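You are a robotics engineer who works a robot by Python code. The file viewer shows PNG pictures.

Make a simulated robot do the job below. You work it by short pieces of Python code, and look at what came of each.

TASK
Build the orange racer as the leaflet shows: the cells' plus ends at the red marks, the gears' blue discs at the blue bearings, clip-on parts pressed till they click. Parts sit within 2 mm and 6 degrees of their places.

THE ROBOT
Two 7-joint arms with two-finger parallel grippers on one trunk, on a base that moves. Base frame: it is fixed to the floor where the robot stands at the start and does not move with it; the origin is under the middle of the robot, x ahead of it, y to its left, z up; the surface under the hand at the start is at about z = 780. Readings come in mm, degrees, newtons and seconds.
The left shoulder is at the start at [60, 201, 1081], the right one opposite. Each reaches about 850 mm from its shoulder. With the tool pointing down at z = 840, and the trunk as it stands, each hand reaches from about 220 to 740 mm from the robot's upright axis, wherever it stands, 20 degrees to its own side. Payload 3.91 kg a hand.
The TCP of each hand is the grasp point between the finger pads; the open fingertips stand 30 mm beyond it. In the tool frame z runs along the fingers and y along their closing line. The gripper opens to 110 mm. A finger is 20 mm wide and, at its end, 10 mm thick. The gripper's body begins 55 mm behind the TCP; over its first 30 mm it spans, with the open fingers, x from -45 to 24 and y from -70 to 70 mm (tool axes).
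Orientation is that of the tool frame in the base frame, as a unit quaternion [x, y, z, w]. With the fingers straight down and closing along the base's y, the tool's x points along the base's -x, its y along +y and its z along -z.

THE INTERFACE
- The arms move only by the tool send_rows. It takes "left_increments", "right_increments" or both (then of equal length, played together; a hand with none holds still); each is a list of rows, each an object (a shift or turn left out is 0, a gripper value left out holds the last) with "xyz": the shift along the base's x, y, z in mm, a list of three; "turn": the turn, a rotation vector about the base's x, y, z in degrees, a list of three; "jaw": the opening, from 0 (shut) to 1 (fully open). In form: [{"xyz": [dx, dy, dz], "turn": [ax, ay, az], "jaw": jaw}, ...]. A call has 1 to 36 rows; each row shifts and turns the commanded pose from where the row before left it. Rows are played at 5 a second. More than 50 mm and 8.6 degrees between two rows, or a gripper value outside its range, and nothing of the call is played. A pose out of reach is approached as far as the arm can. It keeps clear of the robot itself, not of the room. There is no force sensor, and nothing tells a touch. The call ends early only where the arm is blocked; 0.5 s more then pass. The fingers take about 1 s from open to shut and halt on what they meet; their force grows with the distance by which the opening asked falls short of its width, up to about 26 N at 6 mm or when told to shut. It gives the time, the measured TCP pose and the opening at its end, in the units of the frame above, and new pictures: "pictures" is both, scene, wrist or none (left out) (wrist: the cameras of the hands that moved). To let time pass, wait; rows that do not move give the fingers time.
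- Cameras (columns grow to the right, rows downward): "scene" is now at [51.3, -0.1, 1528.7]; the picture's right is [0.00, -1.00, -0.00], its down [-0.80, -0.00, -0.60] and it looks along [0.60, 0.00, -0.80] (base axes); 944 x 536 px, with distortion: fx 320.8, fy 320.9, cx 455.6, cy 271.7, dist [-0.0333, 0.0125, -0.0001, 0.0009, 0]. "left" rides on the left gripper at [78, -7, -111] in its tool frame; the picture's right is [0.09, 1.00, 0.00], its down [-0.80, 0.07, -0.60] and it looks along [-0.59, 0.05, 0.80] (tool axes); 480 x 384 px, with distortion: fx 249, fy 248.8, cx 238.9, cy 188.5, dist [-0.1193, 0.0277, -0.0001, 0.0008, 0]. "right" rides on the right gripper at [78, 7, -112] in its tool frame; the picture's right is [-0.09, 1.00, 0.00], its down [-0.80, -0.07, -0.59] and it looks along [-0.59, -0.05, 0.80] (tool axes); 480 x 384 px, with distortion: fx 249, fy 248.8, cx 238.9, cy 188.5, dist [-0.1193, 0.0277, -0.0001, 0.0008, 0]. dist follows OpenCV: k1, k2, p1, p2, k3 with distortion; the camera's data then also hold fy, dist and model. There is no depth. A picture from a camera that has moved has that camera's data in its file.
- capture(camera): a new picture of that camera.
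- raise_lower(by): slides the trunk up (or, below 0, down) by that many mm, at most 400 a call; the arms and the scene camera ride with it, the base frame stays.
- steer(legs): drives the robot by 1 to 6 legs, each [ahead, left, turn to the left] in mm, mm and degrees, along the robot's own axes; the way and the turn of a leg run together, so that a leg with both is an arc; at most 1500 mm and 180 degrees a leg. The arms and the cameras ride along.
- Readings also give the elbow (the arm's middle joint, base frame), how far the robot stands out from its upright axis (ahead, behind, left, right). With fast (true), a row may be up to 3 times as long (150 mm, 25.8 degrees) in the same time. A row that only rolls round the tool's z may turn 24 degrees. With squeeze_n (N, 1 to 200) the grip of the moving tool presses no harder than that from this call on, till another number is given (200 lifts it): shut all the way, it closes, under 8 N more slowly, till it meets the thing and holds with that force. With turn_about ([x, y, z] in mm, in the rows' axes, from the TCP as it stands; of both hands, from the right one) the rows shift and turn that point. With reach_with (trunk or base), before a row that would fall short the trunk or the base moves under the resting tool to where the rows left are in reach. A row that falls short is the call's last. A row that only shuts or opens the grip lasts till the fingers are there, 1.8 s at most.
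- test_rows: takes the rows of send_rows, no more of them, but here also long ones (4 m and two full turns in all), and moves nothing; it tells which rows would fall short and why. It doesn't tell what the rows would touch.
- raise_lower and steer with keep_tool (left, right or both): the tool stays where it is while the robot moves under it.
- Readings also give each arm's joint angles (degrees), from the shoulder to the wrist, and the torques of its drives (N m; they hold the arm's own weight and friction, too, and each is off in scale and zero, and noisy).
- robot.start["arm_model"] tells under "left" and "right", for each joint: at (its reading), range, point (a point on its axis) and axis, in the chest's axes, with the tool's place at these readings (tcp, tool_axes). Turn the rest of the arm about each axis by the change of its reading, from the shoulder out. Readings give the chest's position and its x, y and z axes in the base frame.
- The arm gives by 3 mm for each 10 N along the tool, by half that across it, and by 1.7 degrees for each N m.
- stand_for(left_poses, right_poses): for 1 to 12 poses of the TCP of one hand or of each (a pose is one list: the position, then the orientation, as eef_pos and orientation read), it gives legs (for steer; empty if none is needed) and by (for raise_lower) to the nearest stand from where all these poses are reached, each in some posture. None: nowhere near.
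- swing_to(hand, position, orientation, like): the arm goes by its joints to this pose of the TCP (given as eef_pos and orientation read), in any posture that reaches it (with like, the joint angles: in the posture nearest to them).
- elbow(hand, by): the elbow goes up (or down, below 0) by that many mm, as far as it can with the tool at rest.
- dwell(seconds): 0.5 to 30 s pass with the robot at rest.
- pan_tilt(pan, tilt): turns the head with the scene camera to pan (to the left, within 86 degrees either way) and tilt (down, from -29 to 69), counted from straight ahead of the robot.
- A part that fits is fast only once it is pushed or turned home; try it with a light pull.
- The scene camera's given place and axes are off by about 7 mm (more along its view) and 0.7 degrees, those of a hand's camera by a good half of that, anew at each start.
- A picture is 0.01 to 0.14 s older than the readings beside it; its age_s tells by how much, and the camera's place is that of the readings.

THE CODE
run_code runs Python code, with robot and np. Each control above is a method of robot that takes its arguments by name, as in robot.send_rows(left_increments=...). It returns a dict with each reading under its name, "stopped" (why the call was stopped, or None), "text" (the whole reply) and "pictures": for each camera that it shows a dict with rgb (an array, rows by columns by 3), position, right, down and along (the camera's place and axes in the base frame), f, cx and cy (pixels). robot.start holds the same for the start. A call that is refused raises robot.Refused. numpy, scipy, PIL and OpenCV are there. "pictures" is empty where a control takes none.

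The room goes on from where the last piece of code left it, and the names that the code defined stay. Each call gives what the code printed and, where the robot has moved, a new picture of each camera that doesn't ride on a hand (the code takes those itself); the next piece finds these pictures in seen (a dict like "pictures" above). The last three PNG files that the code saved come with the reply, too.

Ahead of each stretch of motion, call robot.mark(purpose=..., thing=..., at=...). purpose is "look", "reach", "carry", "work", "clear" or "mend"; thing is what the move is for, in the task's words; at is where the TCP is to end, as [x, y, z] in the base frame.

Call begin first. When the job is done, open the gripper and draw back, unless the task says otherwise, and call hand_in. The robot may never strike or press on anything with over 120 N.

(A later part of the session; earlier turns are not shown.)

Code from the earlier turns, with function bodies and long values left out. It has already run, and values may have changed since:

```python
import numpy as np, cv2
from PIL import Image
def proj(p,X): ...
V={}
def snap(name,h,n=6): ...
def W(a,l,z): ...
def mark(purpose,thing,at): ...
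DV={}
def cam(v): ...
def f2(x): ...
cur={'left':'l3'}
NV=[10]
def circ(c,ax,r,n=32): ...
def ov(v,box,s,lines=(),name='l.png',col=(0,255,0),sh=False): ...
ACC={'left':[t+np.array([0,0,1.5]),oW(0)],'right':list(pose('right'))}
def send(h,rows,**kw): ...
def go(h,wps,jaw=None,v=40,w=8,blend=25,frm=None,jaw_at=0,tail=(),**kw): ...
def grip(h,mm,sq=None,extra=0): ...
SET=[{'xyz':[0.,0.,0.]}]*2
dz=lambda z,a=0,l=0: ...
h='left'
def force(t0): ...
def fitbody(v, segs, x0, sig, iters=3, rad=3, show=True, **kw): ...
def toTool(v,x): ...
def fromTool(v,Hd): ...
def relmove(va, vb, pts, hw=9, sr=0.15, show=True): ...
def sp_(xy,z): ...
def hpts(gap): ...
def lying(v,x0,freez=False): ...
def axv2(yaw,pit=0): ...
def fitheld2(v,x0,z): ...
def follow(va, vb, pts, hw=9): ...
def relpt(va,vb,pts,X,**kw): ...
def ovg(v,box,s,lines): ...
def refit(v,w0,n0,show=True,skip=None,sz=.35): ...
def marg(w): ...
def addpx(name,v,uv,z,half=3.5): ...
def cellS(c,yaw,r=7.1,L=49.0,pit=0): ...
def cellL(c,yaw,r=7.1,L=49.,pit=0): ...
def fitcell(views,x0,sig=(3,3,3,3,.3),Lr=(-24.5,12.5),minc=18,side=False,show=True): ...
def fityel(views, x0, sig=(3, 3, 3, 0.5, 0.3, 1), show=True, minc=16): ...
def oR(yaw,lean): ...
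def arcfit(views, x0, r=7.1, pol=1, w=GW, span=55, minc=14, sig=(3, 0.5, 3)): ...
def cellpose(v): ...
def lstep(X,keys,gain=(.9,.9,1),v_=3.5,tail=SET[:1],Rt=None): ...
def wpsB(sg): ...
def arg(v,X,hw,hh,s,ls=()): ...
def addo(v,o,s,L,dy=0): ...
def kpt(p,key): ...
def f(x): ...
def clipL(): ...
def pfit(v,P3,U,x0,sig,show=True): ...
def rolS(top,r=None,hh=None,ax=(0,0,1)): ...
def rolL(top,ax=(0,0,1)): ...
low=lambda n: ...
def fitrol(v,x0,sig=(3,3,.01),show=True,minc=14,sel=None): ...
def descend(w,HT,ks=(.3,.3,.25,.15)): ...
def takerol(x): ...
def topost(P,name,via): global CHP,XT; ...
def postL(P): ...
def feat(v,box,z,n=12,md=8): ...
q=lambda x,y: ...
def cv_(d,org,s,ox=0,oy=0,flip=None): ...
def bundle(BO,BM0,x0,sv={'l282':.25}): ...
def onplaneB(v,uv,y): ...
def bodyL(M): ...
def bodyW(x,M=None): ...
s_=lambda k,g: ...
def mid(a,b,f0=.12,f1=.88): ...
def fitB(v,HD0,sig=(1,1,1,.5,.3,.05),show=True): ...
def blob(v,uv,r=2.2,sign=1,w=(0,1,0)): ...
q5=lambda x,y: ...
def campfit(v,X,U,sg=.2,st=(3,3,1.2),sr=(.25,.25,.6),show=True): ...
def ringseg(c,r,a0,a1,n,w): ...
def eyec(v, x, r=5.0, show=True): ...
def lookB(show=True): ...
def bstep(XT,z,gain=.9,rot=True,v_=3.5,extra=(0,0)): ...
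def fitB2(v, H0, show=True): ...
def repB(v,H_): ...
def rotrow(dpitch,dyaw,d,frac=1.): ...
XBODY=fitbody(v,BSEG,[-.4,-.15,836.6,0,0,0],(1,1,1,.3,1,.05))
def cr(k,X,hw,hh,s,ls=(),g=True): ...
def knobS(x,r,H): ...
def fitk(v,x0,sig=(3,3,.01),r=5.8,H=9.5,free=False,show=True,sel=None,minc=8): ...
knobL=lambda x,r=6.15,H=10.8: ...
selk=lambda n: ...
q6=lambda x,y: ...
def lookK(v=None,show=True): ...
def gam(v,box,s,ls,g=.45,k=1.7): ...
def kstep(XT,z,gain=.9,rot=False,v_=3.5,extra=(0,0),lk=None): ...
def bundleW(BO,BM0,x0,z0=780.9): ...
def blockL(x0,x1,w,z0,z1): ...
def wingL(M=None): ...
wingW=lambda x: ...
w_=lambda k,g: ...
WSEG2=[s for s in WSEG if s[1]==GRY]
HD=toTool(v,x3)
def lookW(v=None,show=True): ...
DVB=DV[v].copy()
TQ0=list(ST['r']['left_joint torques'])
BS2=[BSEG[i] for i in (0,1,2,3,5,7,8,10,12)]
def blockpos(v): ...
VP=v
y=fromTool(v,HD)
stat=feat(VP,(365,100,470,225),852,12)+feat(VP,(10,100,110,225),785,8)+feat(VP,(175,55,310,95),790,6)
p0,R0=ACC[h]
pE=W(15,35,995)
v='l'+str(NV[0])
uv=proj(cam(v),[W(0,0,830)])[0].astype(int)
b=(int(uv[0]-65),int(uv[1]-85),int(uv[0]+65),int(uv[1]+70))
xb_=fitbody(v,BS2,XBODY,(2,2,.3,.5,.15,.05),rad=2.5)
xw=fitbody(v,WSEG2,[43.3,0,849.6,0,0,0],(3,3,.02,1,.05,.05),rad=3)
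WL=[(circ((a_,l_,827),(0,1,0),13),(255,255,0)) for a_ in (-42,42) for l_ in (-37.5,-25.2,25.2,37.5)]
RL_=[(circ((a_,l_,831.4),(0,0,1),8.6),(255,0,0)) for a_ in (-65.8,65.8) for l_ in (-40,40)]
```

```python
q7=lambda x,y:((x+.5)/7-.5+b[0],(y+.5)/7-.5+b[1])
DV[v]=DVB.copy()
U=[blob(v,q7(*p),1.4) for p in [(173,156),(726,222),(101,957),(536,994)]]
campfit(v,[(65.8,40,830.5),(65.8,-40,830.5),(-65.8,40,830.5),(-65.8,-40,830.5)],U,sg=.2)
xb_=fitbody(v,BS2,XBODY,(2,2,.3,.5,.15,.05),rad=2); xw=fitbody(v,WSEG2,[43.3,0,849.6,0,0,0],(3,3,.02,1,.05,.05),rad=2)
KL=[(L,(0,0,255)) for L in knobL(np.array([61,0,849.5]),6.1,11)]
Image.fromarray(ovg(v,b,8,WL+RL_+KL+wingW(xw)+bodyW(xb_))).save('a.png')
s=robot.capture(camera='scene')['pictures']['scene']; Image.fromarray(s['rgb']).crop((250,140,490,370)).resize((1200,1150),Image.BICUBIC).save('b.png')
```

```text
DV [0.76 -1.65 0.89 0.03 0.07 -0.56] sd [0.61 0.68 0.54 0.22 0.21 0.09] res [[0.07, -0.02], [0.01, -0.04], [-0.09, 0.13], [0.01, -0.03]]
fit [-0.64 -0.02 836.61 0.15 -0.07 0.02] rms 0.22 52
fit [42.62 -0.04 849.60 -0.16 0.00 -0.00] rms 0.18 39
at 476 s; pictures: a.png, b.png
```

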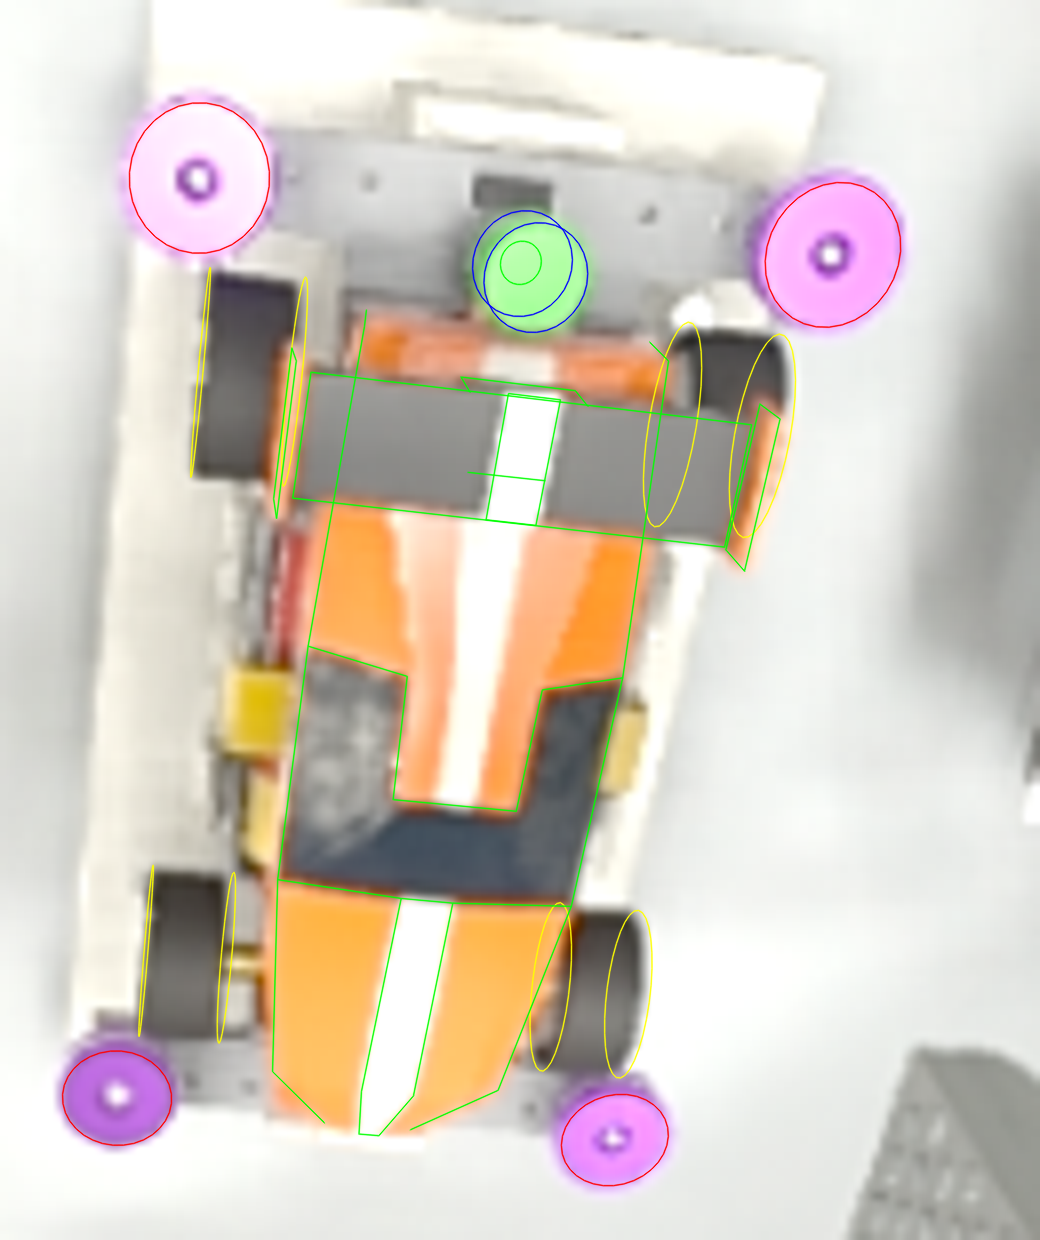

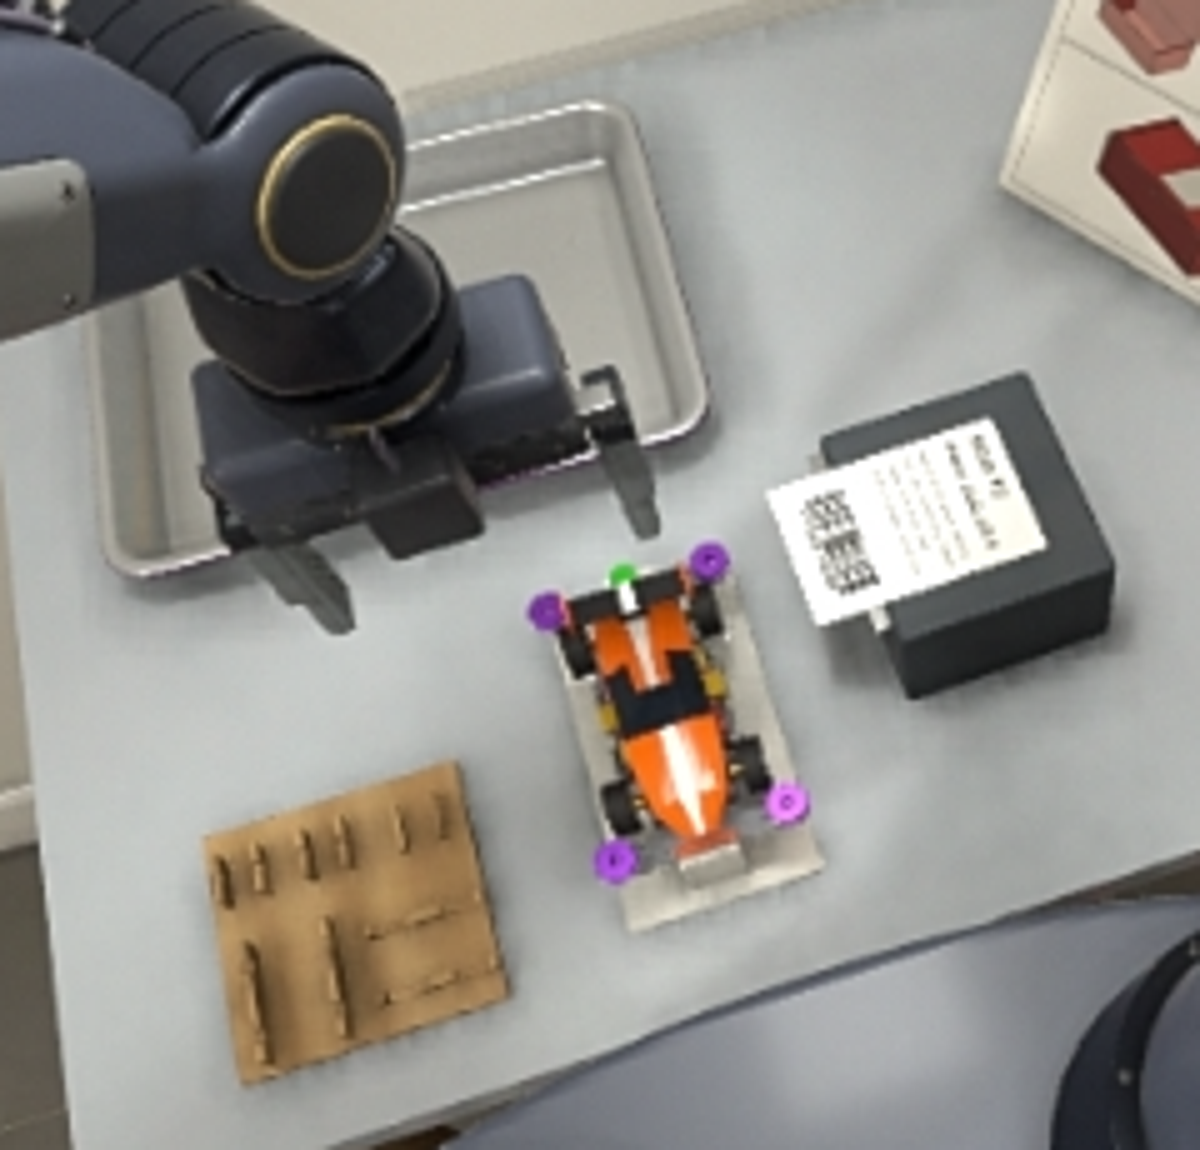

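Request:
hand_in()

```text
Handed in.
```

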